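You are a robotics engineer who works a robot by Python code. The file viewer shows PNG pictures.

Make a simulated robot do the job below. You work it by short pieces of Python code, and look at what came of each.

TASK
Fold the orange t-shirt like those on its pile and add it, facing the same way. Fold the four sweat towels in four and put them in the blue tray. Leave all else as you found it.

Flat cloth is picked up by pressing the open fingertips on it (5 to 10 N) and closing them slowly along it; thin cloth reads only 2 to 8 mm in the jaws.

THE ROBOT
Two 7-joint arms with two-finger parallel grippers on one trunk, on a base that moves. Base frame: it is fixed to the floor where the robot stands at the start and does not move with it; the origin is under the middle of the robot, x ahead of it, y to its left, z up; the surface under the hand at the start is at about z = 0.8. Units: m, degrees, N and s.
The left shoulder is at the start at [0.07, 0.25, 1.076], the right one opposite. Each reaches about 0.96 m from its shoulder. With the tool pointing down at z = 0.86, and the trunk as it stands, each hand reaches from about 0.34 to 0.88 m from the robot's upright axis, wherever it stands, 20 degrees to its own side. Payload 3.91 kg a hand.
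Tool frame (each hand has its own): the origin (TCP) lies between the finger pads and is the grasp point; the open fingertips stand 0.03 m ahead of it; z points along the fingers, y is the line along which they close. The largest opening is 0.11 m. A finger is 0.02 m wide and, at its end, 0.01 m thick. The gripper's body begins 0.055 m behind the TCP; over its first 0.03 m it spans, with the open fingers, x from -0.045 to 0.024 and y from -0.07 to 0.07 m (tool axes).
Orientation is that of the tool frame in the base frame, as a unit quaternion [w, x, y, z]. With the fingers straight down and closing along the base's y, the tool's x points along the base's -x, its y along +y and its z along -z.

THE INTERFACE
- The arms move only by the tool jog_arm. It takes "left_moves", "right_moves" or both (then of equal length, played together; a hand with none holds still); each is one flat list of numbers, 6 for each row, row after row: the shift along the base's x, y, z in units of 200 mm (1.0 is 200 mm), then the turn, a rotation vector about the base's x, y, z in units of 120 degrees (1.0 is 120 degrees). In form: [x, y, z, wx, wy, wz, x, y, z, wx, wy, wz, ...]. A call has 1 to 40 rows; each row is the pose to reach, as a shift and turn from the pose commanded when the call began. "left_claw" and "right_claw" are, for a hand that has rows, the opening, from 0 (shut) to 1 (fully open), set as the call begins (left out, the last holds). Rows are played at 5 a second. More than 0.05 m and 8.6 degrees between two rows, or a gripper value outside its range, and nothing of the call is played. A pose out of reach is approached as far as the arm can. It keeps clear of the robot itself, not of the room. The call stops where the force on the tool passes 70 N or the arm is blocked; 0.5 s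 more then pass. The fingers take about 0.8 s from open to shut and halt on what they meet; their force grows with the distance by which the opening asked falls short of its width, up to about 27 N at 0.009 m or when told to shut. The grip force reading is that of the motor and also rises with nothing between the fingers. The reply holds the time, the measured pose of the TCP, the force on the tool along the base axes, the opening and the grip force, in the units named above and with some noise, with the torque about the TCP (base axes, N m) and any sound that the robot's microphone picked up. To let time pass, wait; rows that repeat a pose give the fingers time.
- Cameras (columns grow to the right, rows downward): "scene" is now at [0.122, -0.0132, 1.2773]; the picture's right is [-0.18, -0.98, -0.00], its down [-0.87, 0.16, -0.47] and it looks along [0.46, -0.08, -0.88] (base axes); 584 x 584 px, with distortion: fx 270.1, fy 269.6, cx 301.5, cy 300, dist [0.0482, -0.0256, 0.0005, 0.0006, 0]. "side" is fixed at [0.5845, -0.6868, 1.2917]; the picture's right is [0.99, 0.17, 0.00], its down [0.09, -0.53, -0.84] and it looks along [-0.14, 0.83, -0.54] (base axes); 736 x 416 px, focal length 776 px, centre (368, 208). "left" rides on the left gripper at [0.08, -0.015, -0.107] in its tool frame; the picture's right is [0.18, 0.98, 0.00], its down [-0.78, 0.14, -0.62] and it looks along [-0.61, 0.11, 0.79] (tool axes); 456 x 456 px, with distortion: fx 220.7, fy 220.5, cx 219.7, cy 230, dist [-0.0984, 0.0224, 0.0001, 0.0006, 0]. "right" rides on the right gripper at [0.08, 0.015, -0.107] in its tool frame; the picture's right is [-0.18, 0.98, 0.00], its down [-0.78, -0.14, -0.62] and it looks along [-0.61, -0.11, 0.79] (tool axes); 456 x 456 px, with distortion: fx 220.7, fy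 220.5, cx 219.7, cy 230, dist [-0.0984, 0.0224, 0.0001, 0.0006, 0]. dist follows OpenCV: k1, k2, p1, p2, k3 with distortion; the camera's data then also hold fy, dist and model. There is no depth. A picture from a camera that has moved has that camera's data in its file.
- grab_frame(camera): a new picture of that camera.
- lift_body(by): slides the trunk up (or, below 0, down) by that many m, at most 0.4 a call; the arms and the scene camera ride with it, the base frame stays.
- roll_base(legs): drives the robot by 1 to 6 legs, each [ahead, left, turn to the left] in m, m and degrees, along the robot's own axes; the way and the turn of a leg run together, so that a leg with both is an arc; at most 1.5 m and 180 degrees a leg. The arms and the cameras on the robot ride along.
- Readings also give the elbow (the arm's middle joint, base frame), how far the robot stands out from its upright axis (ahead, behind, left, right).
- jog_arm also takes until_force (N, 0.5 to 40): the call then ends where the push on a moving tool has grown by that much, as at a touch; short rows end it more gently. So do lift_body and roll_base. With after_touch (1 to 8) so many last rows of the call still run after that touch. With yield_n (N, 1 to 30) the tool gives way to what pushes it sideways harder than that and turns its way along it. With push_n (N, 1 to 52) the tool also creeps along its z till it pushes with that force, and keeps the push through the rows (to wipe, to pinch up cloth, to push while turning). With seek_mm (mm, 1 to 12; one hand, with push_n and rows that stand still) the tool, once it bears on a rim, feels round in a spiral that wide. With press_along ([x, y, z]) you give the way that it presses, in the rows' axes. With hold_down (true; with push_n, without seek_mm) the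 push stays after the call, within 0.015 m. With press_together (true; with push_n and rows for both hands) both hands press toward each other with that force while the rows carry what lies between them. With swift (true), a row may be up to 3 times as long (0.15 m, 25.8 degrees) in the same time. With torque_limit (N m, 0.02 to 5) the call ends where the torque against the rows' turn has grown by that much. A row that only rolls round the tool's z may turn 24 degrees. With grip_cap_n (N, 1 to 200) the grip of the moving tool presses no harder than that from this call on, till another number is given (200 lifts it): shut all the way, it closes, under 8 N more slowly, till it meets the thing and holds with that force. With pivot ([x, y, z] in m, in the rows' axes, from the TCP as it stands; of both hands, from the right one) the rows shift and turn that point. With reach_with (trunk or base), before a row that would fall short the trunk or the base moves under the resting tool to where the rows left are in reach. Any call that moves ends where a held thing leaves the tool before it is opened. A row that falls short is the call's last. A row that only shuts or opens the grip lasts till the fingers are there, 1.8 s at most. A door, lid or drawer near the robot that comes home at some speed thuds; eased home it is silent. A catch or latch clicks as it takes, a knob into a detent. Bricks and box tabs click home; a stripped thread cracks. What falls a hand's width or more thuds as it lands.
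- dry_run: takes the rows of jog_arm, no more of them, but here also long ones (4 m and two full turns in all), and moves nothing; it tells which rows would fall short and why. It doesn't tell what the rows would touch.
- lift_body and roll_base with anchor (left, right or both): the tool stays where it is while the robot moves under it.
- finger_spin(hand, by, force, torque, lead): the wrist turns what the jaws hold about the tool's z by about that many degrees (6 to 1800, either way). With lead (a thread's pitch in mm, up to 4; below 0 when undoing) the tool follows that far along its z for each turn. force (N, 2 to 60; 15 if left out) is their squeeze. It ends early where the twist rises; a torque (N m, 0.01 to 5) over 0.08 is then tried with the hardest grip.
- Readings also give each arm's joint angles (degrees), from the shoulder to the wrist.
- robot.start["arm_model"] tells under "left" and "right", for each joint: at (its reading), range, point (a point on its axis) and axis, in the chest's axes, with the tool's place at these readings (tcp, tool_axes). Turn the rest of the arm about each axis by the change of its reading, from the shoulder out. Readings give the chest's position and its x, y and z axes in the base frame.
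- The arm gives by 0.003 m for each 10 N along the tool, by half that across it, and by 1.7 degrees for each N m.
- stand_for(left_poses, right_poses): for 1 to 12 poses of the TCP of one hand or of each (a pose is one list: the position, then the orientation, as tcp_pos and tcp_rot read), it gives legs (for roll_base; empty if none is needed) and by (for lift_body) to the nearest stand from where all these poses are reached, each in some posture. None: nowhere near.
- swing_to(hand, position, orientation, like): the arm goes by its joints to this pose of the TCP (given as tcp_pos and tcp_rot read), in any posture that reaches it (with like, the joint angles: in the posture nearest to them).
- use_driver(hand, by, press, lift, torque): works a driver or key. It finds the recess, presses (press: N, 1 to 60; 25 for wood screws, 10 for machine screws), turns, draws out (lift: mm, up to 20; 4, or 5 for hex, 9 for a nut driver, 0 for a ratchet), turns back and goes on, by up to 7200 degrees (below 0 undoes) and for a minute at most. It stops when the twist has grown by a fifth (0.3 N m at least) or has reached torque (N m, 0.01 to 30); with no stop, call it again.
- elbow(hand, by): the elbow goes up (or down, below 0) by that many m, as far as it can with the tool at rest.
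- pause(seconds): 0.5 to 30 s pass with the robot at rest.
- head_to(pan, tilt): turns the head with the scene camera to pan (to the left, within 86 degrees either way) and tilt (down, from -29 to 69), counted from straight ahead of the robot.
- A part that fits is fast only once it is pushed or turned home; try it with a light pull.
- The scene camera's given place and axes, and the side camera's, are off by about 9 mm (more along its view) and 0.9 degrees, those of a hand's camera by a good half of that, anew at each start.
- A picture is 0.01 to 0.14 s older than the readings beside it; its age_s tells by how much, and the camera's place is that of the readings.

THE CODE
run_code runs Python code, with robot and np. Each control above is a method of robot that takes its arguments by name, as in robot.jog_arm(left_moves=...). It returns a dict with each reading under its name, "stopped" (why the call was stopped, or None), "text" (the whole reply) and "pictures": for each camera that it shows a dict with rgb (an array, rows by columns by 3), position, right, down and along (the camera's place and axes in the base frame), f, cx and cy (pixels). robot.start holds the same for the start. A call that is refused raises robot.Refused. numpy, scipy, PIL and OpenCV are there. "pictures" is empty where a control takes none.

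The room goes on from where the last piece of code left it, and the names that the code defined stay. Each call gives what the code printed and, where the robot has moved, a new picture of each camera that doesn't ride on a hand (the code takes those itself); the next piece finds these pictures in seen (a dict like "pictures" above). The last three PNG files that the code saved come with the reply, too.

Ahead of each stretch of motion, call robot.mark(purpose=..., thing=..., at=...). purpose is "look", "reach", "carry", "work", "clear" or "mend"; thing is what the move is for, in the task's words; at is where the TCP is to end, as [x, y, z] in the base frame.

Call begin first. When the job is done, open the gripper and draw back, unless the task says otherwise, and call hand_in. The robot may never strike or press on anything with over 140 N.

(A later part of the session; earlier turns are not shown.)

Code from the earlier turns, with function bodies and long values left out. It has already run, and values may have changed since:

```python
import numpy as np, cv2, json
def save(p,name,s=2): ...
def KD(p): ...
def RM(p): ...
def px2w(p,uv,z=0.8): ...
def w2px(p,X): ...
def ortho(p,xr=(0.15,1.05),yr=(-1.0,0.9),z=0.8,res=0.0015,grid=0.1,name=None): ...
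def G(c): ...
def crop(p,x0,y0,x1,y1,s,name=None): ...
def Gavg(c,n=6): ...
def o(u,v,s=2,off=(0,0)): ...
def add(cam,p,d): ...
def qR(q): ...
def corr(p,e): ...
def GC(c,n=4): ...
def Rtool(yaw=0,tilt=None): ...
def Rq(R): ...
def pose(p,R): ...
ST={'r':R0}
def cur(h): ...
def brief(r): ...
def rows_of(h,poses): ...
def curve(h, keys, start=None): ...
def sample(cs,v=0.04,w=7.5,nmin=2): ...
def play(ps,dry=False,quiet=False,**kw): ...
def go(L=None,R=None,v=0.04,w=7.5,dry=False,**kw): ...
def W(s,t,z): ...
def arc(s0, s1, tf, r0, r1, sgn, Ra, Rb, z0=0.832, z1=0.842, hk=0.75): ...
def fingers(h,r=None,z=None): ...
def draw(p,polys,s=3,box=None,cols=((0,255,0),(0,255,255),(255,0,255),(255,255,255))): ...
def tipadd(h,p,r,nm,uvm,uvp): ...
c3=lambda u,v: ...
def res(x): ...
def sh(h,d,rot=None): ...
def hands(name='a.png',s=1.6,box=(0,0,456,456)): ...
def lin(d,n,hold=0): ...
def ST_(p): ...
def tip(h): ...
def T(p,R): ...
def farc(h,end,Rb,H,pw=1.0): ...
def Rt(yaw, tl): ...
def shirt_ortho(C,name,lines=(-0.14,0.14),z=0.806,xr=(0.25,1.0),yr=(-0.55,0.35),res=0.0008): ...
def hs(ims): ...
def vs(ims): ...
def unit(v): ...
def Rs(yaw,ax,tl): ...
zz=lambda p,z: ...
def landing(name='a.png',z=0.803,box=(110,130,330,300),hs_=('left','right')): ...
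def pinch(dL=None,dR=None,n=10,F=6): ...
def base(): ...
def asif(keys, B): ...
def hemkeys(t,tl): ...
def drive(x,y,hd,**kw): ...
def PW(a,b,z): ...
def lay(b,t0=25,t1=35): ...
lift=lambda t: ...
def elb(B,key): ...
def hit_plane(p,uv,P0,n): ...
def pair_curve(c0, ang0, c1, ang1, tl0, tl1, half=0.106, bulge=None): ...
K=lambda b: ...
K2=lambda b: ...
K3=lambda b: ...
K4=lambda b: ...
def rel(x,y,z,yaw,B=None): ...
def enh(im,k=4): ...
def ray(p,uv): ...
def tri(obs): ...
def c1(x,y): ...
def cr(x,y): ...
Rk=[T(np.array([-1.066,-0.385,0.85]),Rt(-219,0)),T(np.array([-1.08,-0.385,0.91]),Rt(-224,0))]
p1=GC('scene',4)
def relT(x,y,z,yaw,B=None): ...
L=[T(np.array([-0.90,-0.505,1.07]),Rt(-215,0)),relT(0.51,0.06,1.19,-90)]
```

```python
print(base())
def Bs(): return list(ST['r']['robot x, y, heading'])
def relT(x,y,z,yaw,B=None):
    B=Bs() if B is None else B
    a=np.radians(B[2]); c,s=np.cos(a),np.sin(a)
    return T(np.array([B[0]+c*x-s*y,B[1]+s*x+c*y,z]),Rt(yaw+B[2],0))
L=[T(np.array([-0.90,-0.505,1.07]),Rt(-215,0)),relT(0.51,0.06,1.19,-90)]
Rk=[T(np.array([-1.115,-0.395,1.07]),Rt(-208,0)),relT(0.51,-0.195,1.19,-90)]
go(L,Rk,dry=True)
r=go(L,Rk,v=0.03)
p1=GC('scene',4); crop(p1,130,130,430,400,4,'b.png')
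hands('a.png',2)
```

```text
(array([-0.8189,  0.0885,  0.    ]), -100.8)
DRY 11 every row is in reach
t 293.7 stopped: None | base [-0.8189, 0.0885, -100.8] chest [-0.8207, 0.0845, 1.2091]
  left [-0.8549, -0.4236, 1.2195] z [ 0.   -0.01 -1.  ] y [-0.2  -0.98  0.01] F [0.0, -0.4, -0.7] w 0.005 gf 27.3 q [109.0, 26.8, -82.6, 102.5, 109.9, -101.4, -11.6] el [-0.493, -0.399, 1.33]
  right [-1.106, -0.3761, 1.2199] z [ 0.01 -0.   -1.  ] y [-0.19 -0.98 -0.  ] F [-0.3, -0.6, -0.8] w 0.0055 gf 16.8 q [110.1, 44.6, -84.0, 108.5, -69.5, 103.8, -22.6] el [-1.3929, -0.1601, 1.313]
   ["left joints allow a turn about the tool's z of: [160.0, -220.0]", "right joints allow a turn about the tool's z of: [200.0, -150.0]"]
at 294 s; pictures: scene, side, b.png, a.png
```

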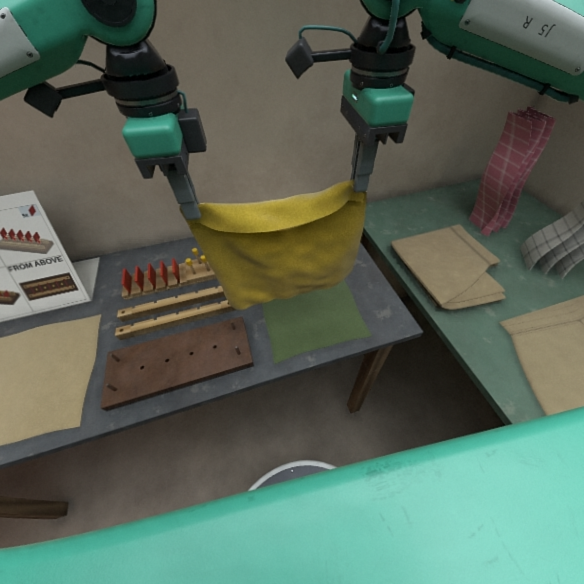

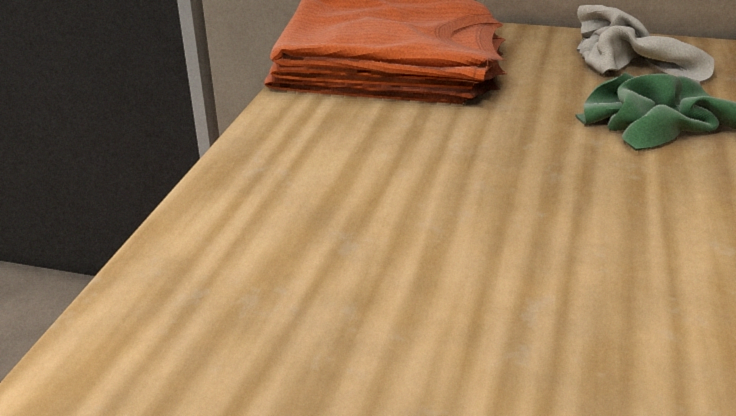

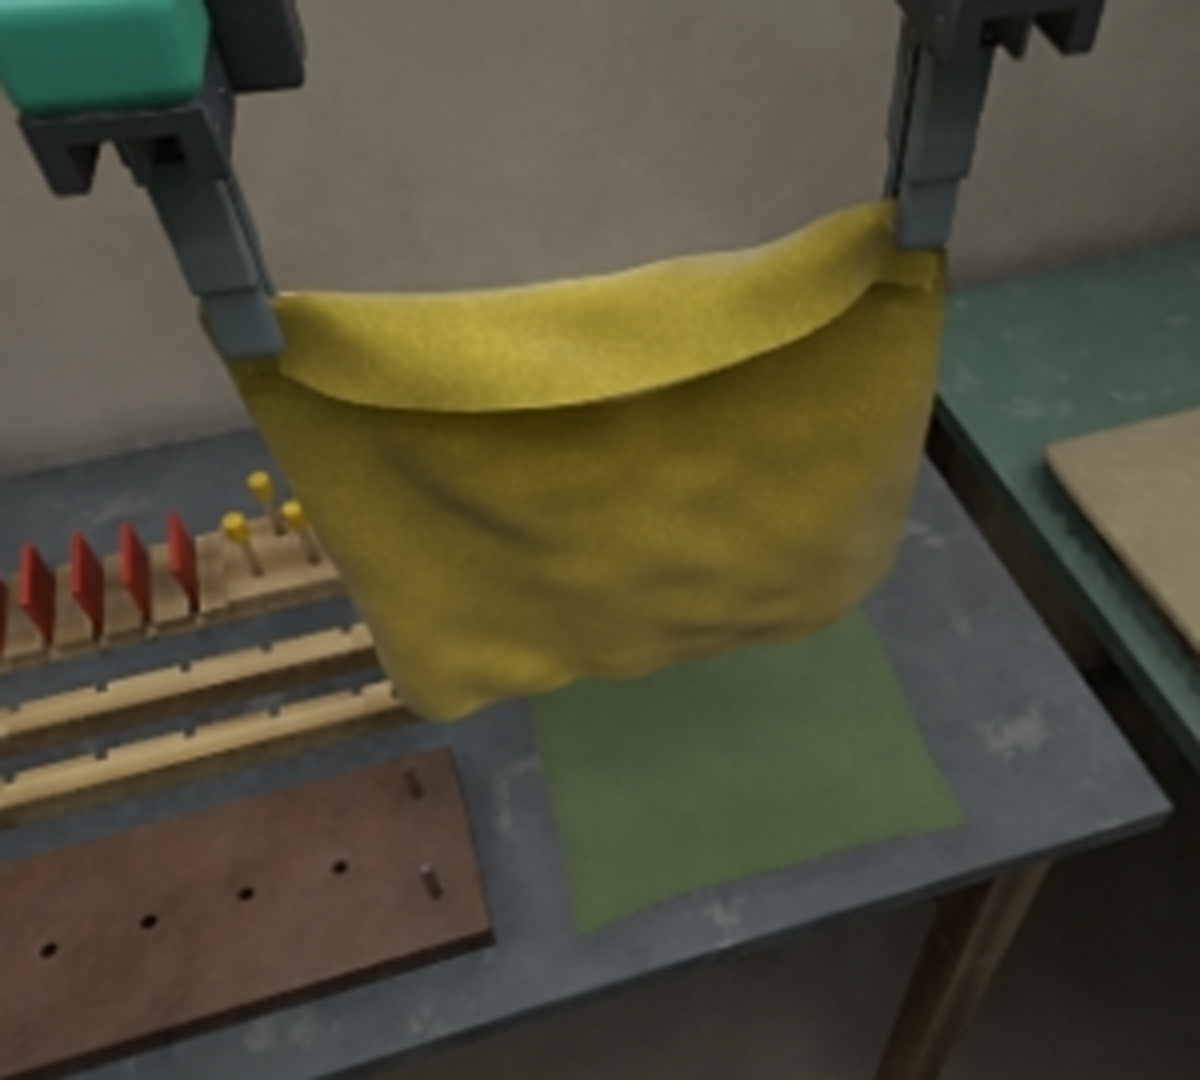

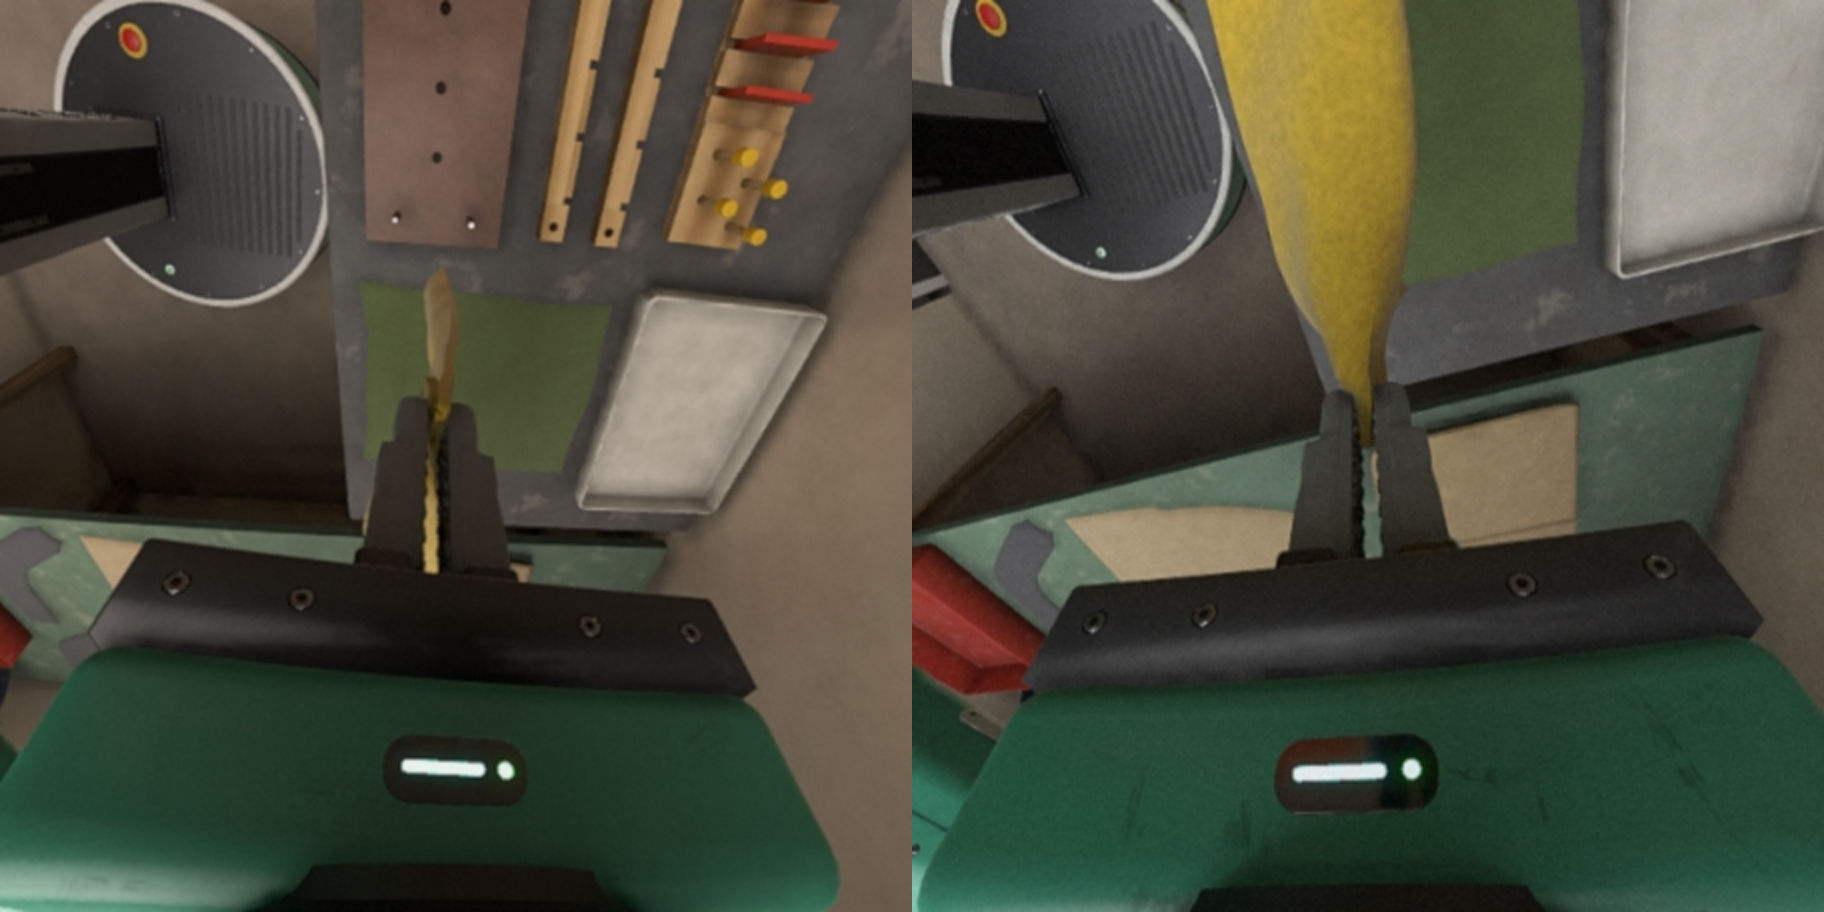

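```python
def onplane(p,uv,P0,n):
    d=ray(p,uv); a=np.array(p['position']); t=((np.array(P0)-a)@n)/(d@n); return a+d*t[:,None]
tl,tr=tip('left'),tip('right'); ax=unit(tl-tr); n=np.cross(ax,[0,0,1])
pts=[(130+440/4,130+722/4),(130+885/4,130+585/4),(130+830/4,130+635/4),(130+640/4,130+672/4),(130+203/4,130+315/4),(130+945/4,130+250/4),(130+560/4,130+285/4),(130+560/4,130+408/4),(130+255/4,130+355/4),(130+922/4,130+247/4)]
X=onplane(p1,np.array(pts)-0.4,tl,n)
for x in X: print(round((x-tr)@ax,3), round(x[2]-tl[2],3))
print(np.linalg.norm(tl-tr))
pl6=GC('left',4)
print(onplane(pl6,[(444/2,268/2)],tl,n))
print(tri([(pl6,(444/2,268/2)),(p1,pts[0])]), tl)
```

```text
0.236 -0.253
-0.016 -0.202
0.012 -0.237
0.122 -0.24
0.267 0.008
-0.014 -0.006
0.14 0.002
0.146 -0.054
0.256 -0.01
-0.004 -0.003
0.25545003846458153
[[-0.82306566 -0.42982365  1.10627395]]
(array([-0.8724, -0.4333,  0.9156]), array([0.0032, 0.0032])) [-0.85485792 -0.42378505  1.1895006 ]
at 296 s; pictures: none, as the robot has not moved
```

```python
SB=[-0.05,-0.03,-40.]
aT=-4.
EX=np.array([np.cos(np.radians(aT)),np.sin(np.radians(aT)),0]); EY=np.array([-EX[1],EX[0],0])
FC=np.array([0.50,-0.03,0.802])   # middle of the bottom free edge
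def pairK(c,half,ang,Rl,Rr=None):
    u=np.array([np.cos(np.radians(ang)),np.sin(np.radians(ang)),0])
    return T(c+half*u,Rl),T(c-half*u,Rr if Rr is not None else Rl)
def FP(s,z,x=0): return FC+EY*s+EX*x+np.array([0,0,z])
ks=[pairK(FP(s,z),0.1275,aT,Rt(aT-180,0)) for s,z in [(0.05,0.28),(-0.1,0.15),(-0.2,0.07),(-0.04,0.012)]]
print(asif({'left':[k[0] for k in ks],'right':[k[1] for k in ks]},SB) if True else '')
```

```text
Traceback (most recent call last):
  File "code103", line 11, in <module>
    print(asif({'left':[k[0] for k in ks],'right':[k[1] for k in ks]},SB) if True else '')
          ~~~~^^^^^^^^^^^^^^^^^^^^^^^^^^^^^^^^^^^^^^^^^^^^^^^^^^^^^^^^^^^
  File "code46", line 6, in asif
    return [(b+Rz.apply(np.array(p)-[B[0],B[1],0])-dz,Rz*R) for p,R in keys]
                                                                ^^^
ValueError: too many values to unpack (expected 2)
at 296 s; pictures: none, as the robot has not moved
```

```python
from scipy.spatial.transform import Rotation as Rot
def as_if(keys,B):
    b=Bs(); Rz=Rot.from_euler('z',b[2]-B[2],degrees=True)
    return [(np.array([b[0],b[1],0])+Rz.apply(np.array(p)-[B[0],B[1],0]),Rz*R) for p,R in keys]
def dry2(ks,B=None):
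    L=[k[0] for k in ks]; Rk=[k[1] for k in ks]
    if B is not None: L=as_if(L,B); Rk=as_if(Rk,B)
    def rows(h,K):
        p0,R0=cur(h); out=[]; prev=np.zeros(3)
        for p,R in K:
            rv=(R*R0.inv()).as_rotvec(degrees=True)
            out+=list((np.array(p)-p0)/0.2)+list(rv/120)
        return out
    r=robot.dry_run(left_moves=rows('left',L),right_moves=rows('right',Rk))
    print(r['text'][:900]); return r
_=dry2(ks,SB)
# second fold: pair along EY, closing along EX
def K2(c,half=0.06,out=6):
    Rl=Rt(aT-90,0); Rr=Rt(aT+90,0)
    Rl=Rot.from_rotvec(-EX*out,degrees=True)*Rl; Rr=Rot.from_rotvec(EX*out,degrees=True)*Rr
    return T(c+half*EY,Rl),T(c-half*EY,Rr)
print(K2(FP(-0.075,0))[0][1].apply([0,0,1]))
def K2m(c,yl,yr,ang,half):
    u=np.array([np.cos(np.radians(ang)),np.sin(np.radians(ang)),0]); return T(c+half*u,Rt(yl,0)),T(c-half*u,Rt(yr,0))
TC=np.array([0.31,-0.62,0.805])
for out in (0,4,8):
    print('out',out)
    _=dry2([ks[3],K2m(FP(-0.06,0.06),-140,-229,40,0.1),K2(FP(-0.075,0.0),out=out),K2(FP(-0.075,0.25),out=out),K2(TC+[0,0,0.27],out=out),K2(TC+[-0.05,0,0.14],out=out),K2(TC+[0.05,0,0.01],out=out)],SB)
```

```text
right hand would fall short: row 1, 2 (row 1: the arm would meet the robot's body; short by 0.056 m and 5.0 degrees; another posture of the arm reaches the last pose; with reach_with the robot looks for a place from which the rows are in reach)
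[-0.00729154 -0.10427384 -0.9945219 ]
out 0
every row is in reach
out 4
every row is in reach
out 8
every row is in reach
at 296 s; pictures: scene, side
```

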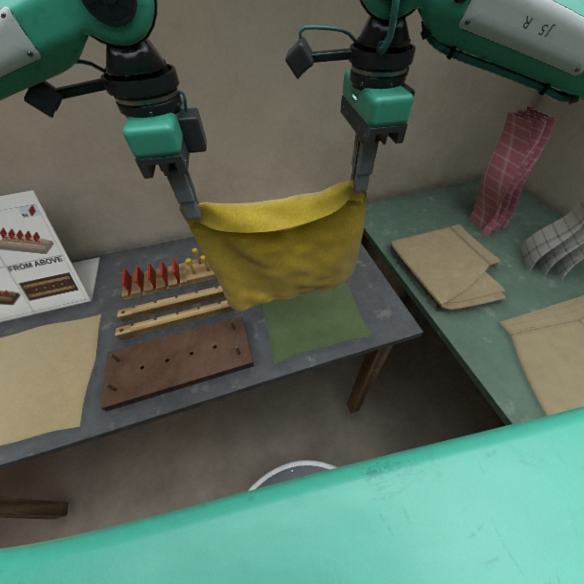

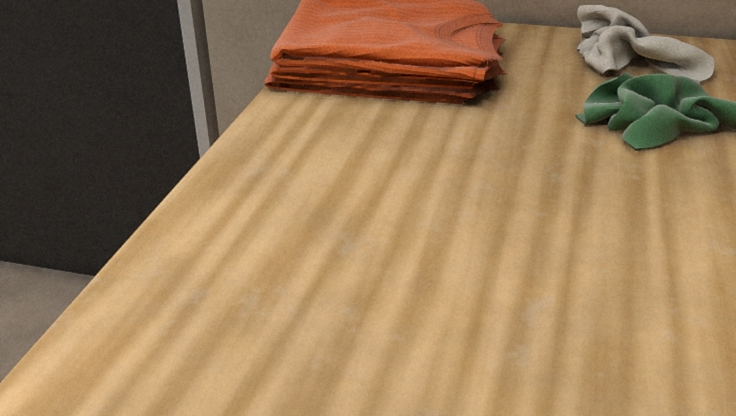

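```python
SB=[-0.06,-0.02,-33.]
FC=np.array([0.52,-0.10,0.802])
ks=[pairK(FP(s,z),0.1275,aT,Rt(aT-180,0)) for s,z in [(0.05,0.28),(-0.1,0.15),(-0.2,0.07),(-0.04,0.012)]]
_=dry2(ks,SB)
for half in (0.02,0.04,0.05,0.06):
    print('half',half)
    _=dry2([ks[3],K2m(FP(-0.06,0.06),-140,-229,40,0.1),K2(FP(-0.075,0.0),half,0),K2(FP(-0.075,0.25),half,0),K2(TC+[0,0,0.27],half,0),K2(TC+[-0.05,0,0.14],half,0),K2(TC+[0.05,0,0.01],half,0)],SB)
```

```text
every row is in reach
half 0.02
left hand would fall short: row 3, 5, 6, 7 (row 3: the arm would meet the other arm; short by 0.03 m and 12.0 degrees; no clear posture reaches the last pose from here; it does with the base 0.071 m ahead and -0.071 to the left; with reach_with the robot looks for a place from which the rows are in reach)
right hand would fall short: row 3, 6, 7 (row 3: the arm would meet the other arm; short by 0.026 m and 12.0 degrees; another posture of the arm reaches the last pose; with reach_with the robot looks for a place from which the rows are in reach)
half 0.04
left hand would fall short: row 5, 6, 7 (row 5: joint 2 at its end (1 is at the shoulder); short by 0.019 m and 0.0 degrees; no clear posture reaches the last pose from here; it does with the base 0.1 m ahead and 0.0 to the left; it does with the tool turned by [-27.0, 13.0, 0.0] degrees about the base axes; with reach_with the robot looks for a place from which the rows are in reach)
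half 0.05
left hand would fall short: row 5, 6, 7 (row 5: joint 2 at its end (1 is at the shoulder); short by 0.008 m and 0.0 degrees; no clear posture reaches the last pose from here; it does with the base 0.1 m ahead and 0.0 to the left; it does with the tool turned by [-27.0, 13.0, 0.0] degrees about the base axes; with reach_with the robot looks for a place from which the rows are in reach)
half 0.06
left hand would fall short: row 6, 7 (row 6: joint 2 at its end (1 is at the shoulder); short by 0.011 m and 0.0 degrees; the last pose is in reach with the trunk moved by -0.1 m; with reach_with the robot looks for a place from which the rows are in reach)
at 296 s; pictures: scene, side
```

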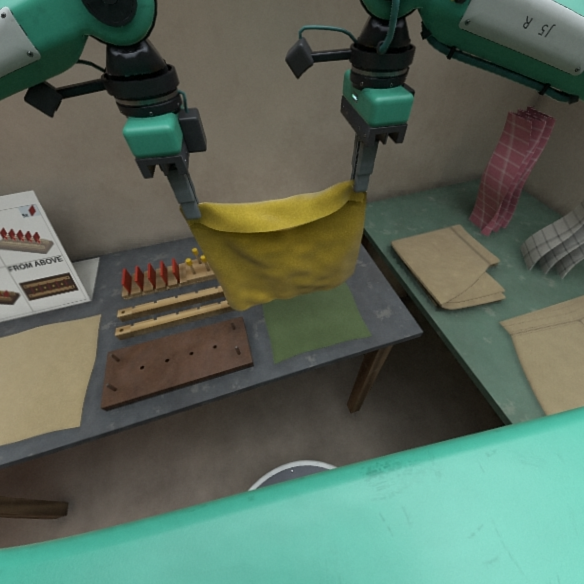

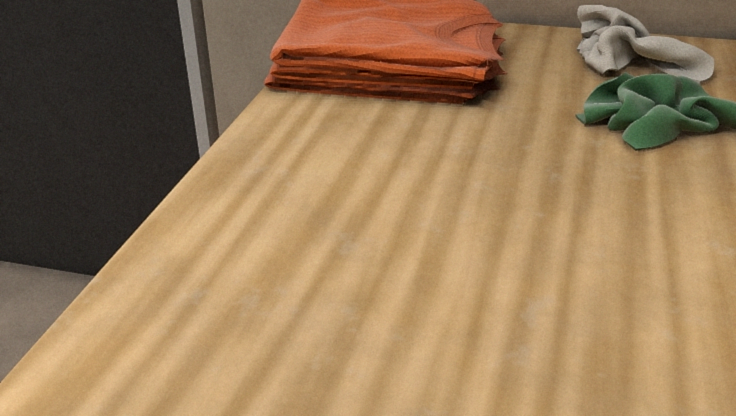

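```python
SB=[-0.05,-0.03,-41.]
r1=dry2(ks,SB)
r2=dry2([ks[3],K2m(FP(-0.06,0.06),-140,-229,40,0.1),K2(FP(-0.075,0.0),0.06,2),K2(FP(-0.075,0.25),0.06,2),K2(TC+[0,0,0.27],0.06,2),K2(TC+[-0.05,0,0.14],0.06,2),K2(TC+[0.05,0,0.01],0.06,2)],SB)
def leg(B0,B1):
    d=np.array(B1[:2])-np.array(B0[:2]); th=np.radians(B1[2]-B0[2]); a=np.radians(B0[2])+th/2
    k=1 if abs(th)<1e-6 else (th/2)/np.sin(th/2)
    return [float(k*(d[0]*np.cos(a)+d[1]*np.sin(a))),float(k*(-d[0]*np.sin(a)+d[1]*np.cos(a))),float(B1[2]-B0[2])]
def drive_path(pts,**kw):
    B=Bs(); legs=[]
    for P in pts: legs.append(leg(B,P)); B=P
    r=robot.roll_base(legs=legs,**kw); ST['r']=r; brief(r); return r
if 'every row' in r1['text'] and 'every row' in r2['text']:
    robot.mark(purpose="carry", thing="yellow sweat towel", at=[0.52,-0.05,1.11])
    r=robot.head_to(pan=22,tilt=52); ST['r']=r
    r=drive_path([[-0.66,0.12,-62],SB])
```

```text
every row is in reach
every row is in reach
t 302.8 stopped: None | base [-0.0574, -0.0388, -42.0] chest [-0.0546, -0.0406, 1.2093]
  left [0.3624, -0.3337, 1.2191] z [ 0.01 -0.   -1.  ] y [ 0.74 -0.67  0.01] F [0.1, 0.0, -0.5] w 0.005 gf 26.7 q [109.0, 26.7, -82.7, 102.3, 109.9, -101.4, -11.5] el [0.5278, -0.0111, 1.33]
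  right [0.1917, -0.5236, 1.2197] z [ 0.01 -0.   -1.  ] y [ 0.74 -0.67  0.01] F [0.3, -0.2, -0.6] w 0.0046 gf 27.2 q [110.1, 44.5, -84.0, 108.5, -69.8, 103.8, -22.7] el [-0.142, -0.6569, 1.3129]
at 303 s; pictures: scene, side
```

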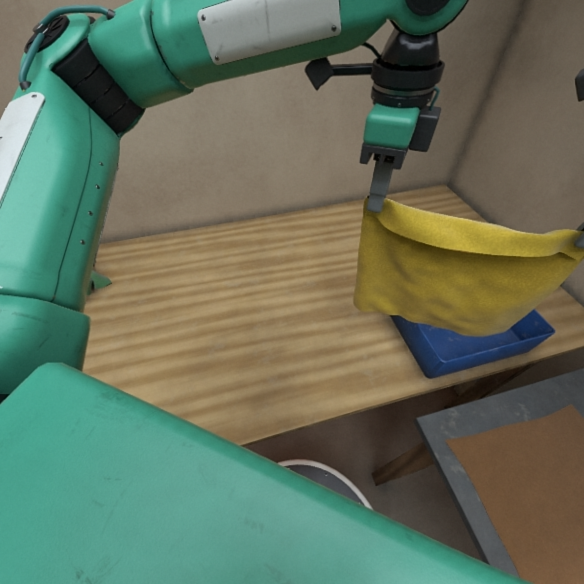

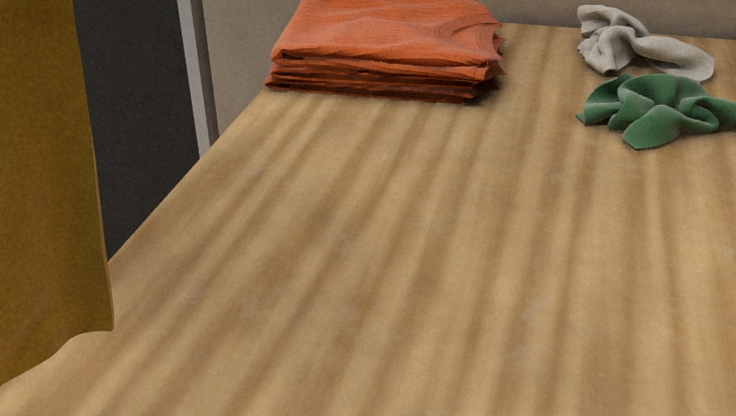

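```python
from scipy.interpolate import PchipInterpolator
def ppose(q):
    # q: cx,cy,cz (tips), ang (right->left), half, lean (about pair axis), yawL, yawR (relative to ang), out
    c=np.array(q[:3]); a=np.radians(q[3]); u=np.array([np.cos(a),np.sin(a),0]); t=np.array([-u[1],u[0],0])
    Rl=Rot.from_rotvec(u*q[5],degrees=True)*Rot.from_rotvec(t*q[8],degrees=True)*Rt(q[3]+q[6],0)
    Rr=Rot.from_rotvec(u*q[5],degrees=True)*Rot.from_rotvec(-t*q[8],degrees=True)*Rt(q[3]+q[7],0)
    return T(c+q[4]*u,Rl),T(c-q[4]*u,Rr)
def rows_of(h,ps):
    p0,R0=cur(h); out=[]; prev=np.zeros(3)
    for p,R in ps:
        rv=(R*R0.inv()).as_rotvec(degrees=True); n=np.linalg.norm(rv)
        if n>1e-6 and np.linalg.norm(rv-prev)>180: rv=rv*(1-360/n)
        prev=rv; out+=[float(x) for x in (np.array(p)-p0)/0.2]+[float(x) for x in rv/120]
    return out
def pairgo(qs,v=0.03,w=7.5,dry=False,hold=0,ease=True,quiet=False,**kw):
    qs=np.array(qs,float); P=[ppose(q) for q in qs]
    def cost(a,b): return max(max(np.linalg.norm(a[i][0]-b[i][0])/v,np.degrees((a[i][1]*b[i][1].inv()).magnitude())/w) for i in (0,1))
    t=np.concatenate([[0],np.cumsum([max(cost(P[i],P[i+1]),1e-3) for i in range(len(P)-1)])])
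    f=PchipInterpolator(t,qs); tt=np.linspace(0,t[-1],200); D=[ppose(f(x)) for x in tt]
    s=np.concatenate([[0],np.cumsum([cost(D[i],D[i+1]) for i in range(199)])])
    n=max(2,int(np.ceil(s[-1]*(1.12 if ease else 1))))
    wts=np.ones(n)
    if ease and n>=4: wts[0]=0.55; wts[-1]=0.5
    ss=np.cumsum(wts)/wts.sum()*s[-1]
    PS=[ppose(f(np.interp(x,s,tt))) for x in ss]; PS+=[PS[-1]]*hold
    L=rows_of('left',[p[0] for p in PS]); R_=rows_of('right',[p[1] for p in PS])
    if dry:
        r=robot.dry_run(left_moves=L,right_moves=R_); print('DRY',len(PS),r['text'][:500]); return 'every row' in r['text']
    r=robot.jog_arm(left_moves=L,right_moves=R_,**kw); ST['r']=r; ST['q']=qs[-1].copy()
    if not quiet or r['stopped']: brief(r)
    return r
def qnow(yl=-180,yr=-180,lean=0,out=0):
    a,b=tip('left'),tip('right'); d=a-b
    return np.array([*((a+b)/2),np.degrees(np.arctan2(d[1],d[0])),np.linalg.norm(d[:2])/2,lean,yl,yr,out])
def QF(s,z,half=0.129,lean=0,x=0): return np.array([*FP(s,z,x),aT,half,lean,-180,-180,0])
q0=qnow(); print(q0, [np.degrees((ppose(q0)[i][1]*cur(h)[1].inv()).magnitude()) for i,h in enumerate(('left','right'))])
qs=[q0,np.array([0.43,-0.27,1.16,20,0.128,0,-180,-180,0]),QF(0.04,0.295)]
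if pairgo(qs,v=0.04,dry=True):
    r=pairgo(qs,v=0.04,hold=2)
    p1=GC('scene',4); ps1=GC('side',4)
```

```text
[ 2.77208366e-01 -4.28711030e-01  1.18940048e+00  4.80477856e+01
  1.27671883e-01  0.00000000e+00 -1.80000000e+02 -1.80000000e+02
  0.00000000e+00] [np.float64(0.40990919159247924), np.float64(0.3554753371395672)]
DRY 15 right hand would fall short: row 15 (row 15: the arm would meet the robot's body; short by 0.014 m and 1.0 degrees; no clear posture reaches the last pose from here; it does with the base 0.071 m ahead and 0.071 to the left; it does with the tool turned by [15.0, -1.0, 0.0] degrees about the base axes; with reach_with the robot looks for a place from which the rows are in reach)
at 305 s; pictures: scene, side
```

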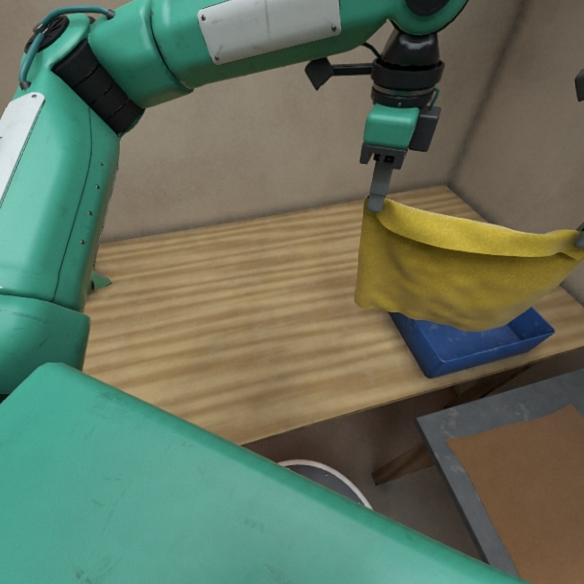

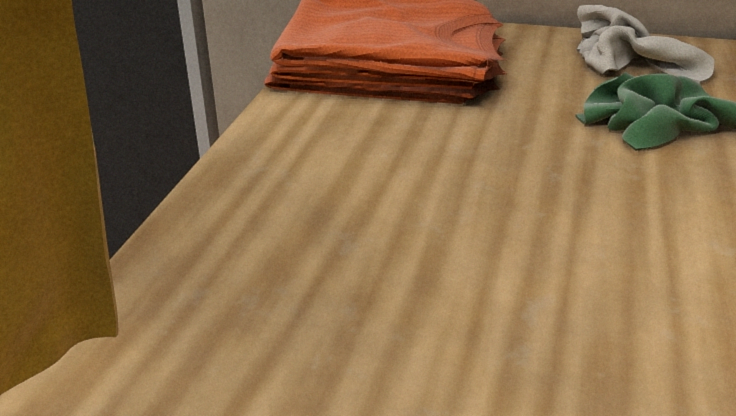

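```python
FC=np.array([0.545,-0.12,0.802])
qs=[q0,np.array([0.44,-0.28,1.16,20,0.128,0,-180,-180,0]),QF(0.035,0.295)]
if pairgo(qs,v=0.04,dry=True):
    r=pairgo(qs,v=0.04,hold=2)
    p1=GC('scene',4); ps1=GC('side',4)
    crop(p1,150,120,450,400,4,'a.png'); save(ps1['rgb'],'b.png',2)
```

```text
DRY 15 every row is in reach
t 310.0 stopped: None | base [-0.0575, -0.0388, -42.0] chest [-0.0537, -0.0393, 1.2091]
  left [0.6758, -0.0937, 1.1271] z [-0.01  0.   -1.  ] y [-0.07 -1.    0.  ] F [0.0, -0.2, -0.7] w 0.0048 gf 27.6 q [100.3, 65.5, -87.5, 93.6, 95.2, -101.6, -113.2] el [0.5361, 0.2419, 1.2423]
  right [0.4185, -0.0753, 1.1268] z [ 0.  0. -1.] y [-0.07 -1.   -0.  ] F [-0.1, -0.6, -0.4] w 0.0046 gf 27.5 q [108.8, -22.4, -89.3, 76.7, -71.6, 87.6, 60.8] el [0.1971, -0.3742, 1.3258]
   ["left joints allow a turn about the tool's z of: [50.0, -280.0]", "right joints allow a turn about the tool's z of: [30.0, -230.0]"]
at 310 s; pictures: scene, side, a.png, b.png
```

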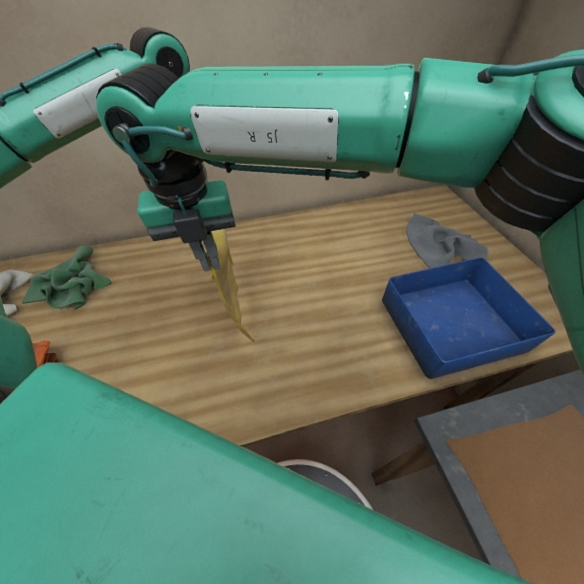

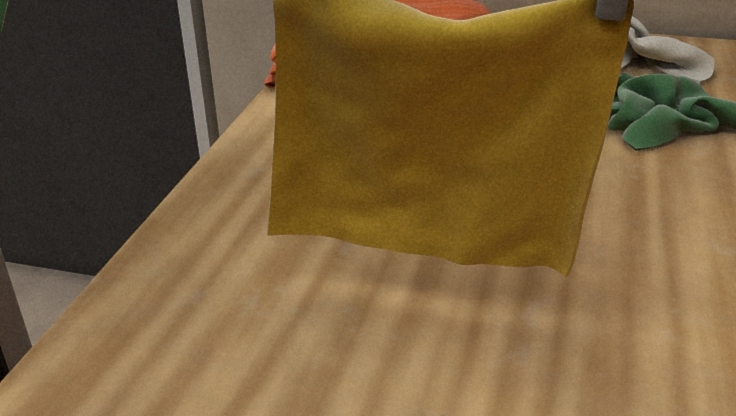

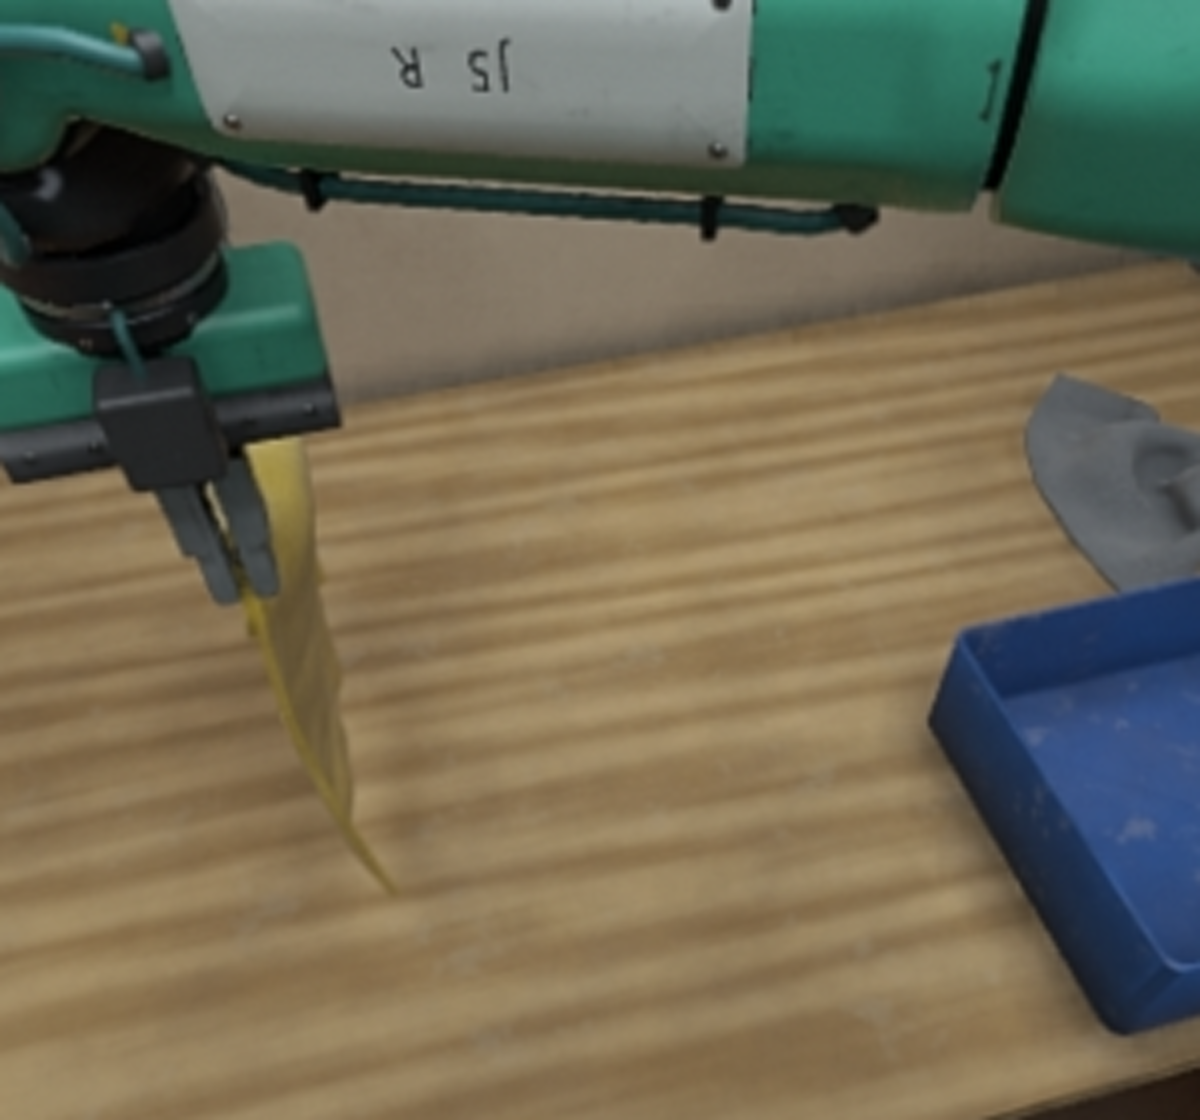

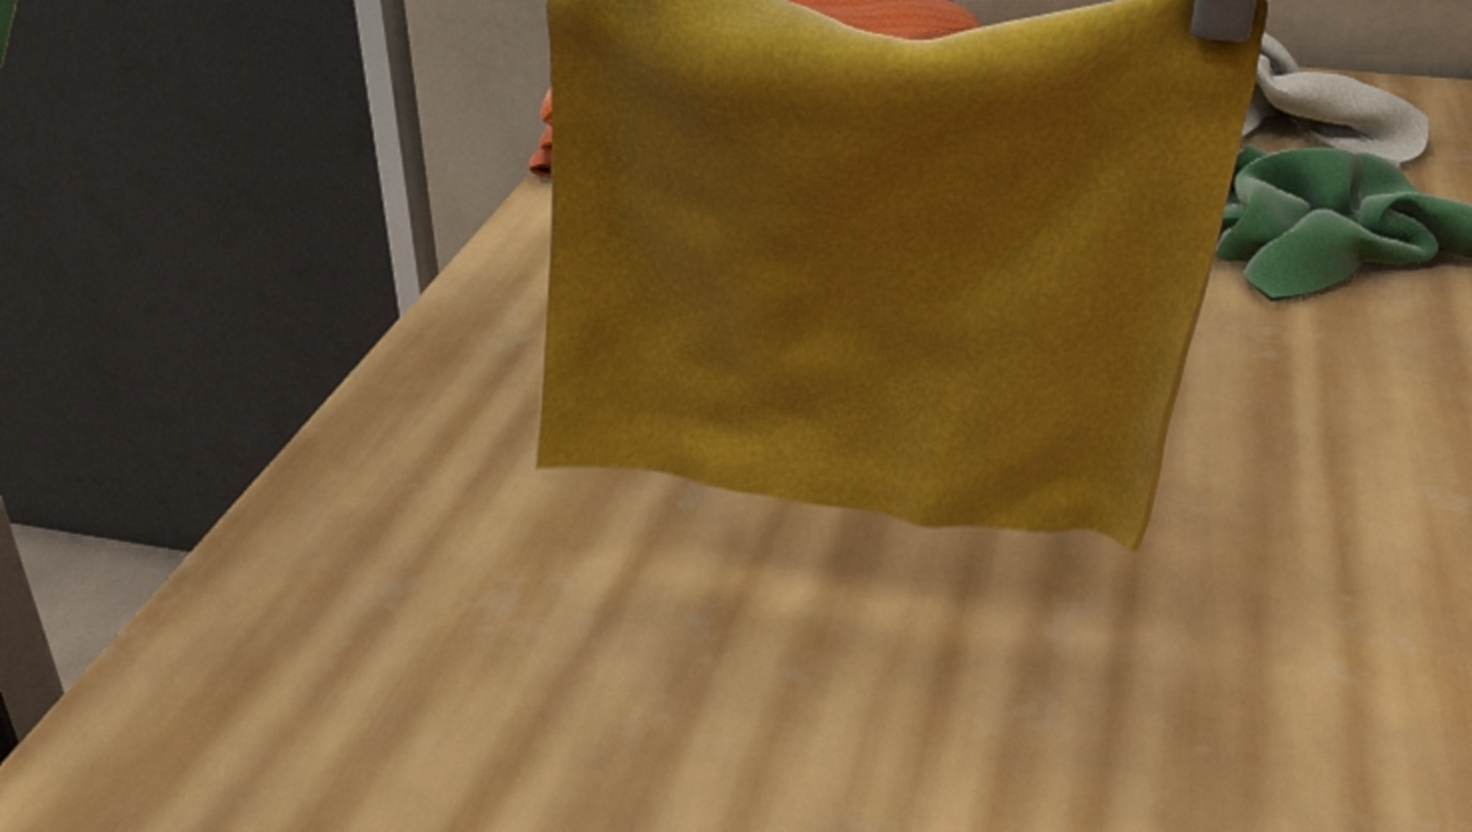

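```python
tl,tr=tip('left'),tip('right'); ax=unit(tl-tr); n=np.cross(ax,[0,0,1])
pts=np.array([(537,468),(1136,550),(850,512),(1222,40),(1265,10),(548,5),(920,42)])/2-0.25
for x in onplane(ps1,pts,tl,n): print(round((x-tr)@ax,3), round(x[2]-tl[2],3))
print(tri([(ps1,pts[0]),(p1,(150+400/4-.4,120+895/4-.4))]))
```

```text
-0.038 -0.247
0.254 -0.249
0.12 -0.249
0.256 -0.007
0.269 0.006
-0.013 -0.011
0.141 -0.015
(array([ 0.3898, -0.0953,  0.8677]), array([0.0017, 0.0017]))
at 310 s; pictures: none, as the robot has not moved
```

```python
robot.mark(purpose="work", thing="yellow sweat towel, first fold", at=list(FP(-0.045,0.04)))
qs=[ST['q'],QF(-0.005,0.25),QF(-0.08,0.185,x=-0.004),QF(-0.15,0.12,x=-0.008),QF(-0.178,0.085,x=-0.01),QF(-0.15,0.072,x=-0.012),QF(-0.095,0.05,x=-0.014)]
if pairgo(qs,v=0.018,dry=True):
    r=pairgo(qs,v=0.018,hold=1)
    p1=GC('scene',4); ps1=GC('side',4); pl1=GC('left',4); pr1=GC('right',4)
    crop(p1,150,160,400,400,4,'a.png'); save(hs([pl1['rgb'],pr1['rgb']]),'b.png',2)
```

```text
DRY 25 every row is in reach
t 315.6 stopped: None | base [-0.0575, -0.0388, -42.0] chest [-0.0536, -0.0396, 1.2086]
  left [0.6527, -0.2232, 0.8824] z [ 0. -0. -1.] y [-0.07 -1.    0.  ] F [0.2, -0.3, -0.5] w 0.0048 gf 27.1 q [80.3, 48.5, -95.2, 84.2, 84.4, -76.7, -105.2] el [0.56, 0.1271, 1.1591]
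  right [0.3952, -0.2051, 0.8822] z [-0. -0. -1.] y [-0.07 -1.    0.  ] F [0.7, -0.5, -0.4] w 0.0046 gf 27.0 q [89.1, -8.9, -109.4, 87.2, -90.1, 71.1, 58.1] el [0.173, -0.475, 1.195]
   ["left joints allow a turn about the tool's z of: [60.0, -280.0]", "right joints allow a turn about the tool's z of: [110.0, -230.0]"]
at 316 s; pictures: scene, side, a.png, b.png
```

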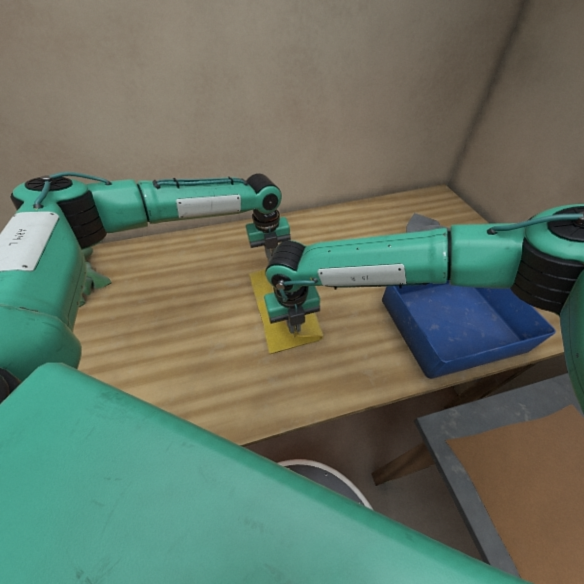

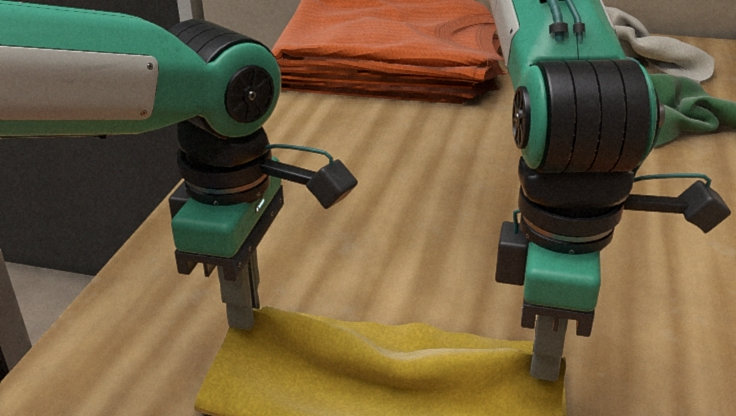

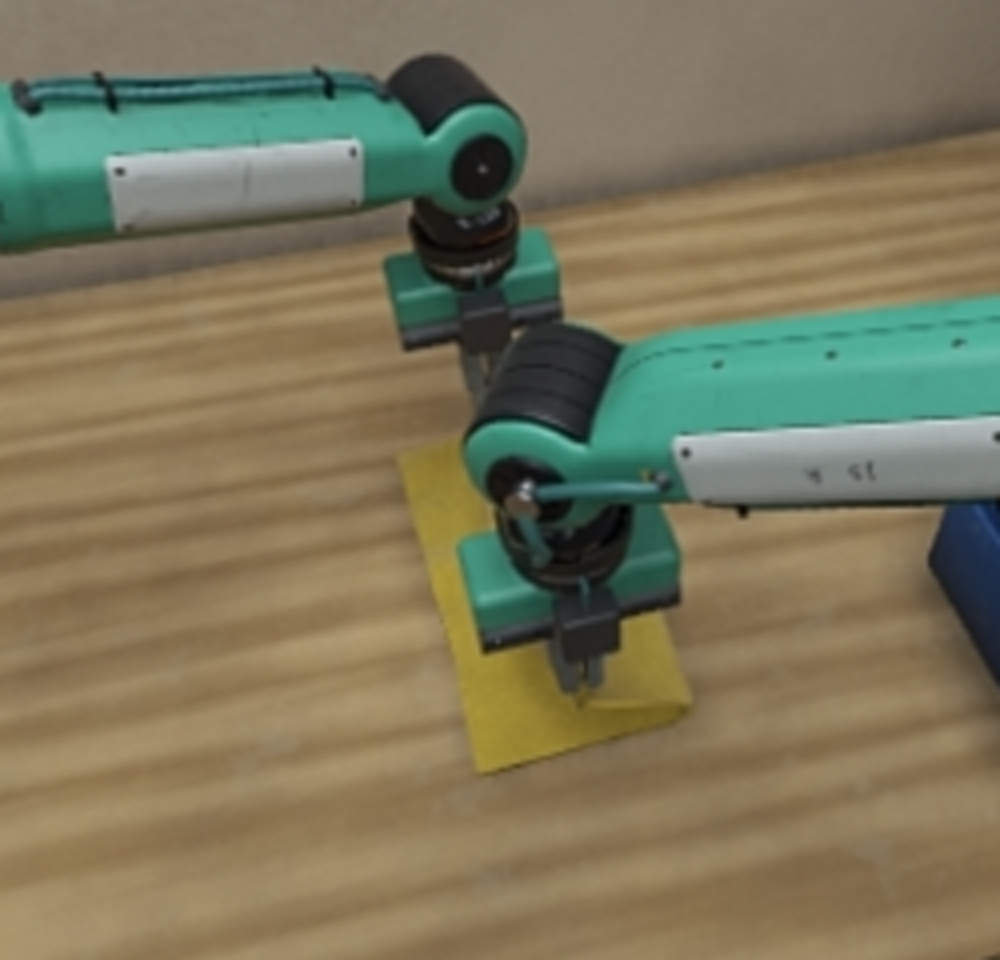

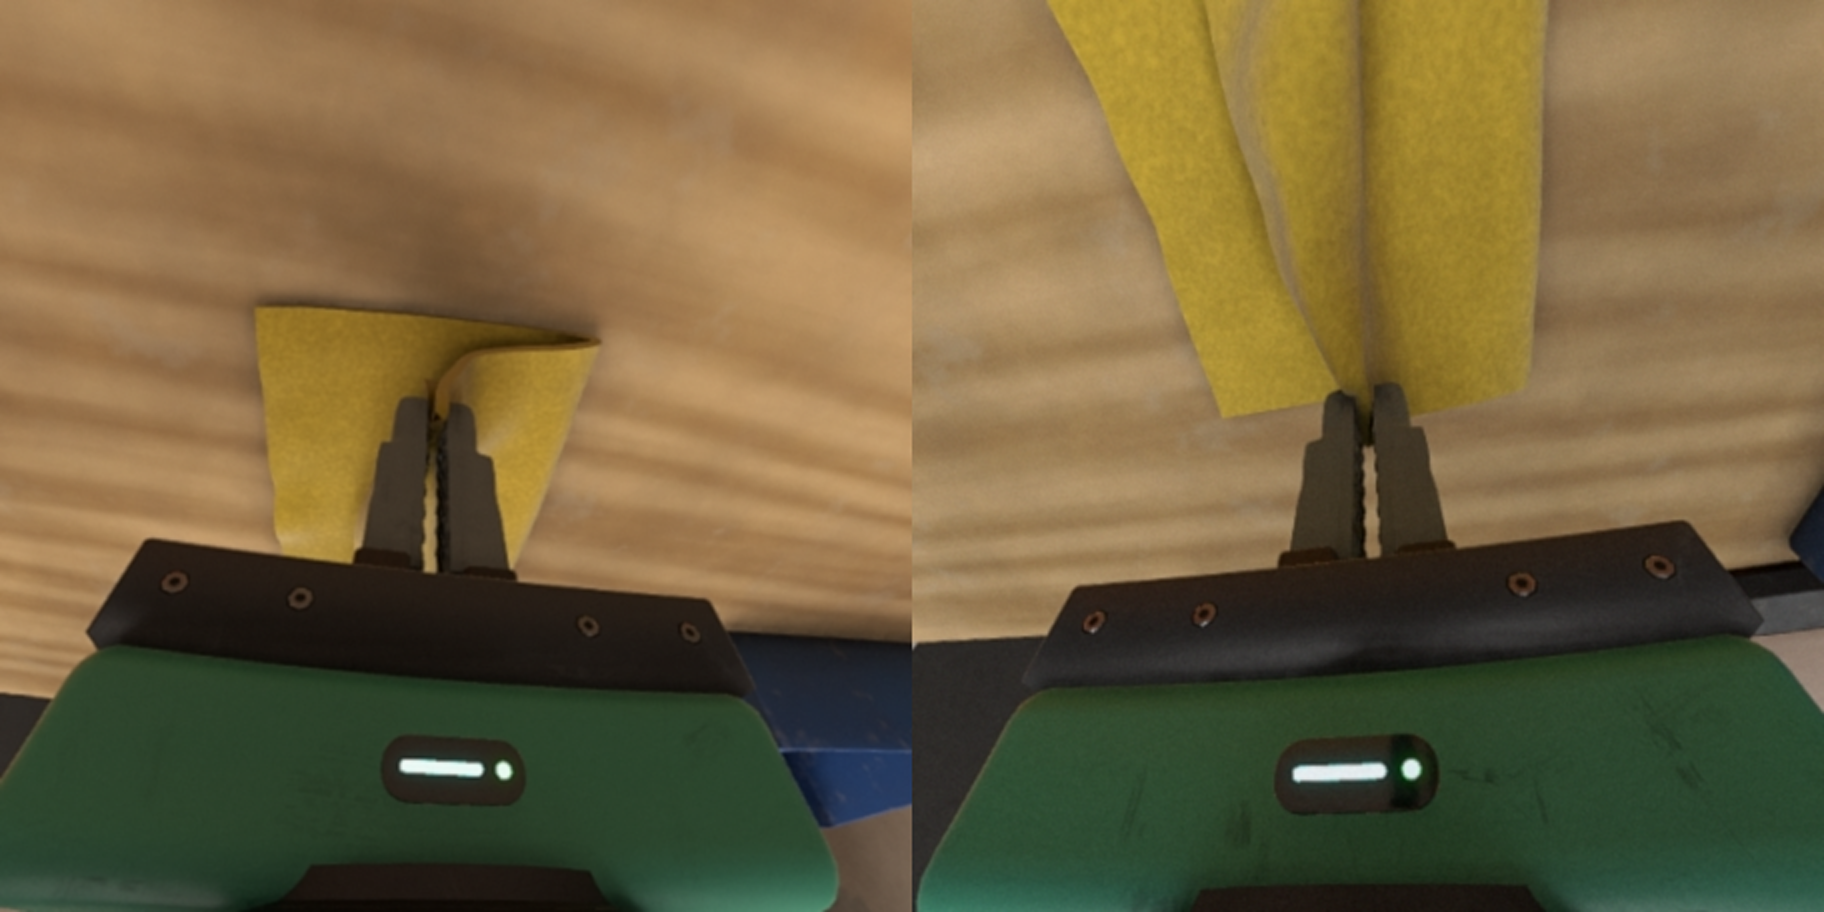

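```python
def tf(X):
    X=np.atleast_2d(X)-FC; return np.c_[X@EX,X@EY,X[:,2]].round(4)
def hp(x,y,s=2): return ((x%(456*s))/s-0.25,y/s-0.25)
print('left cam: corner, fold',tf(px2w(pl1,[hp(256,306)],0.804)),tf(px2w(pl1,[hp(601,342)],0.808)))
print('right cam: corner, fold, edge',tf(px2w(pr1,[hp(1223,417)],0.804)),tf(px2w(pr1,[hp(1528,390),hp(1549,5)],0.81)),tf(px2w(pr1,[hp(1152,215),hp(1050,5)],0.804)))
print('scene',tf(px2w(p1,[(150+398/4-.4,160+458/4-.4),(150+478/4-.4,160+773/4-.4),(150+693/4-.4,160+708/4-.4)],0.805)))
print(tf(tip('left')),tf(tip('right')))
print('lip',tf(px2w(pr1,[hp(1240,150),hp(1200,0)],0.825)))
```

```text
left cam: corner, fold [[ 0.1279 -0.0168  0.002 ]] [[ 0.139  -0.1654  0.006 ]]
right cam: corner, fold, edge [[-0.165  -0.0236  0.002 ]] [[-0.1712 -0.1686  0.008 ]
 [-0.0389 -0.169   0.008 ]] [[-0.0733 -0.0272  0.002 ]
 [-0.0108 -0.0204  0.002 ]]
scene [[ 0.1241 -0.0198  0.003 ]
 [-0.1593 -0.0238  0.003 ]
 [-0.1538 -0.1682  0.003 ]]
[[ 0.1148 -0.0956  0.0504]] [[-0.1436 -0.0955  0.0502]]
lip [[-0.0599 -0.0712  0.023 ]
 [-0.0238 -0.0711  0.023 ]]
at 316 s; pictures: none, as the robot has not moved
```

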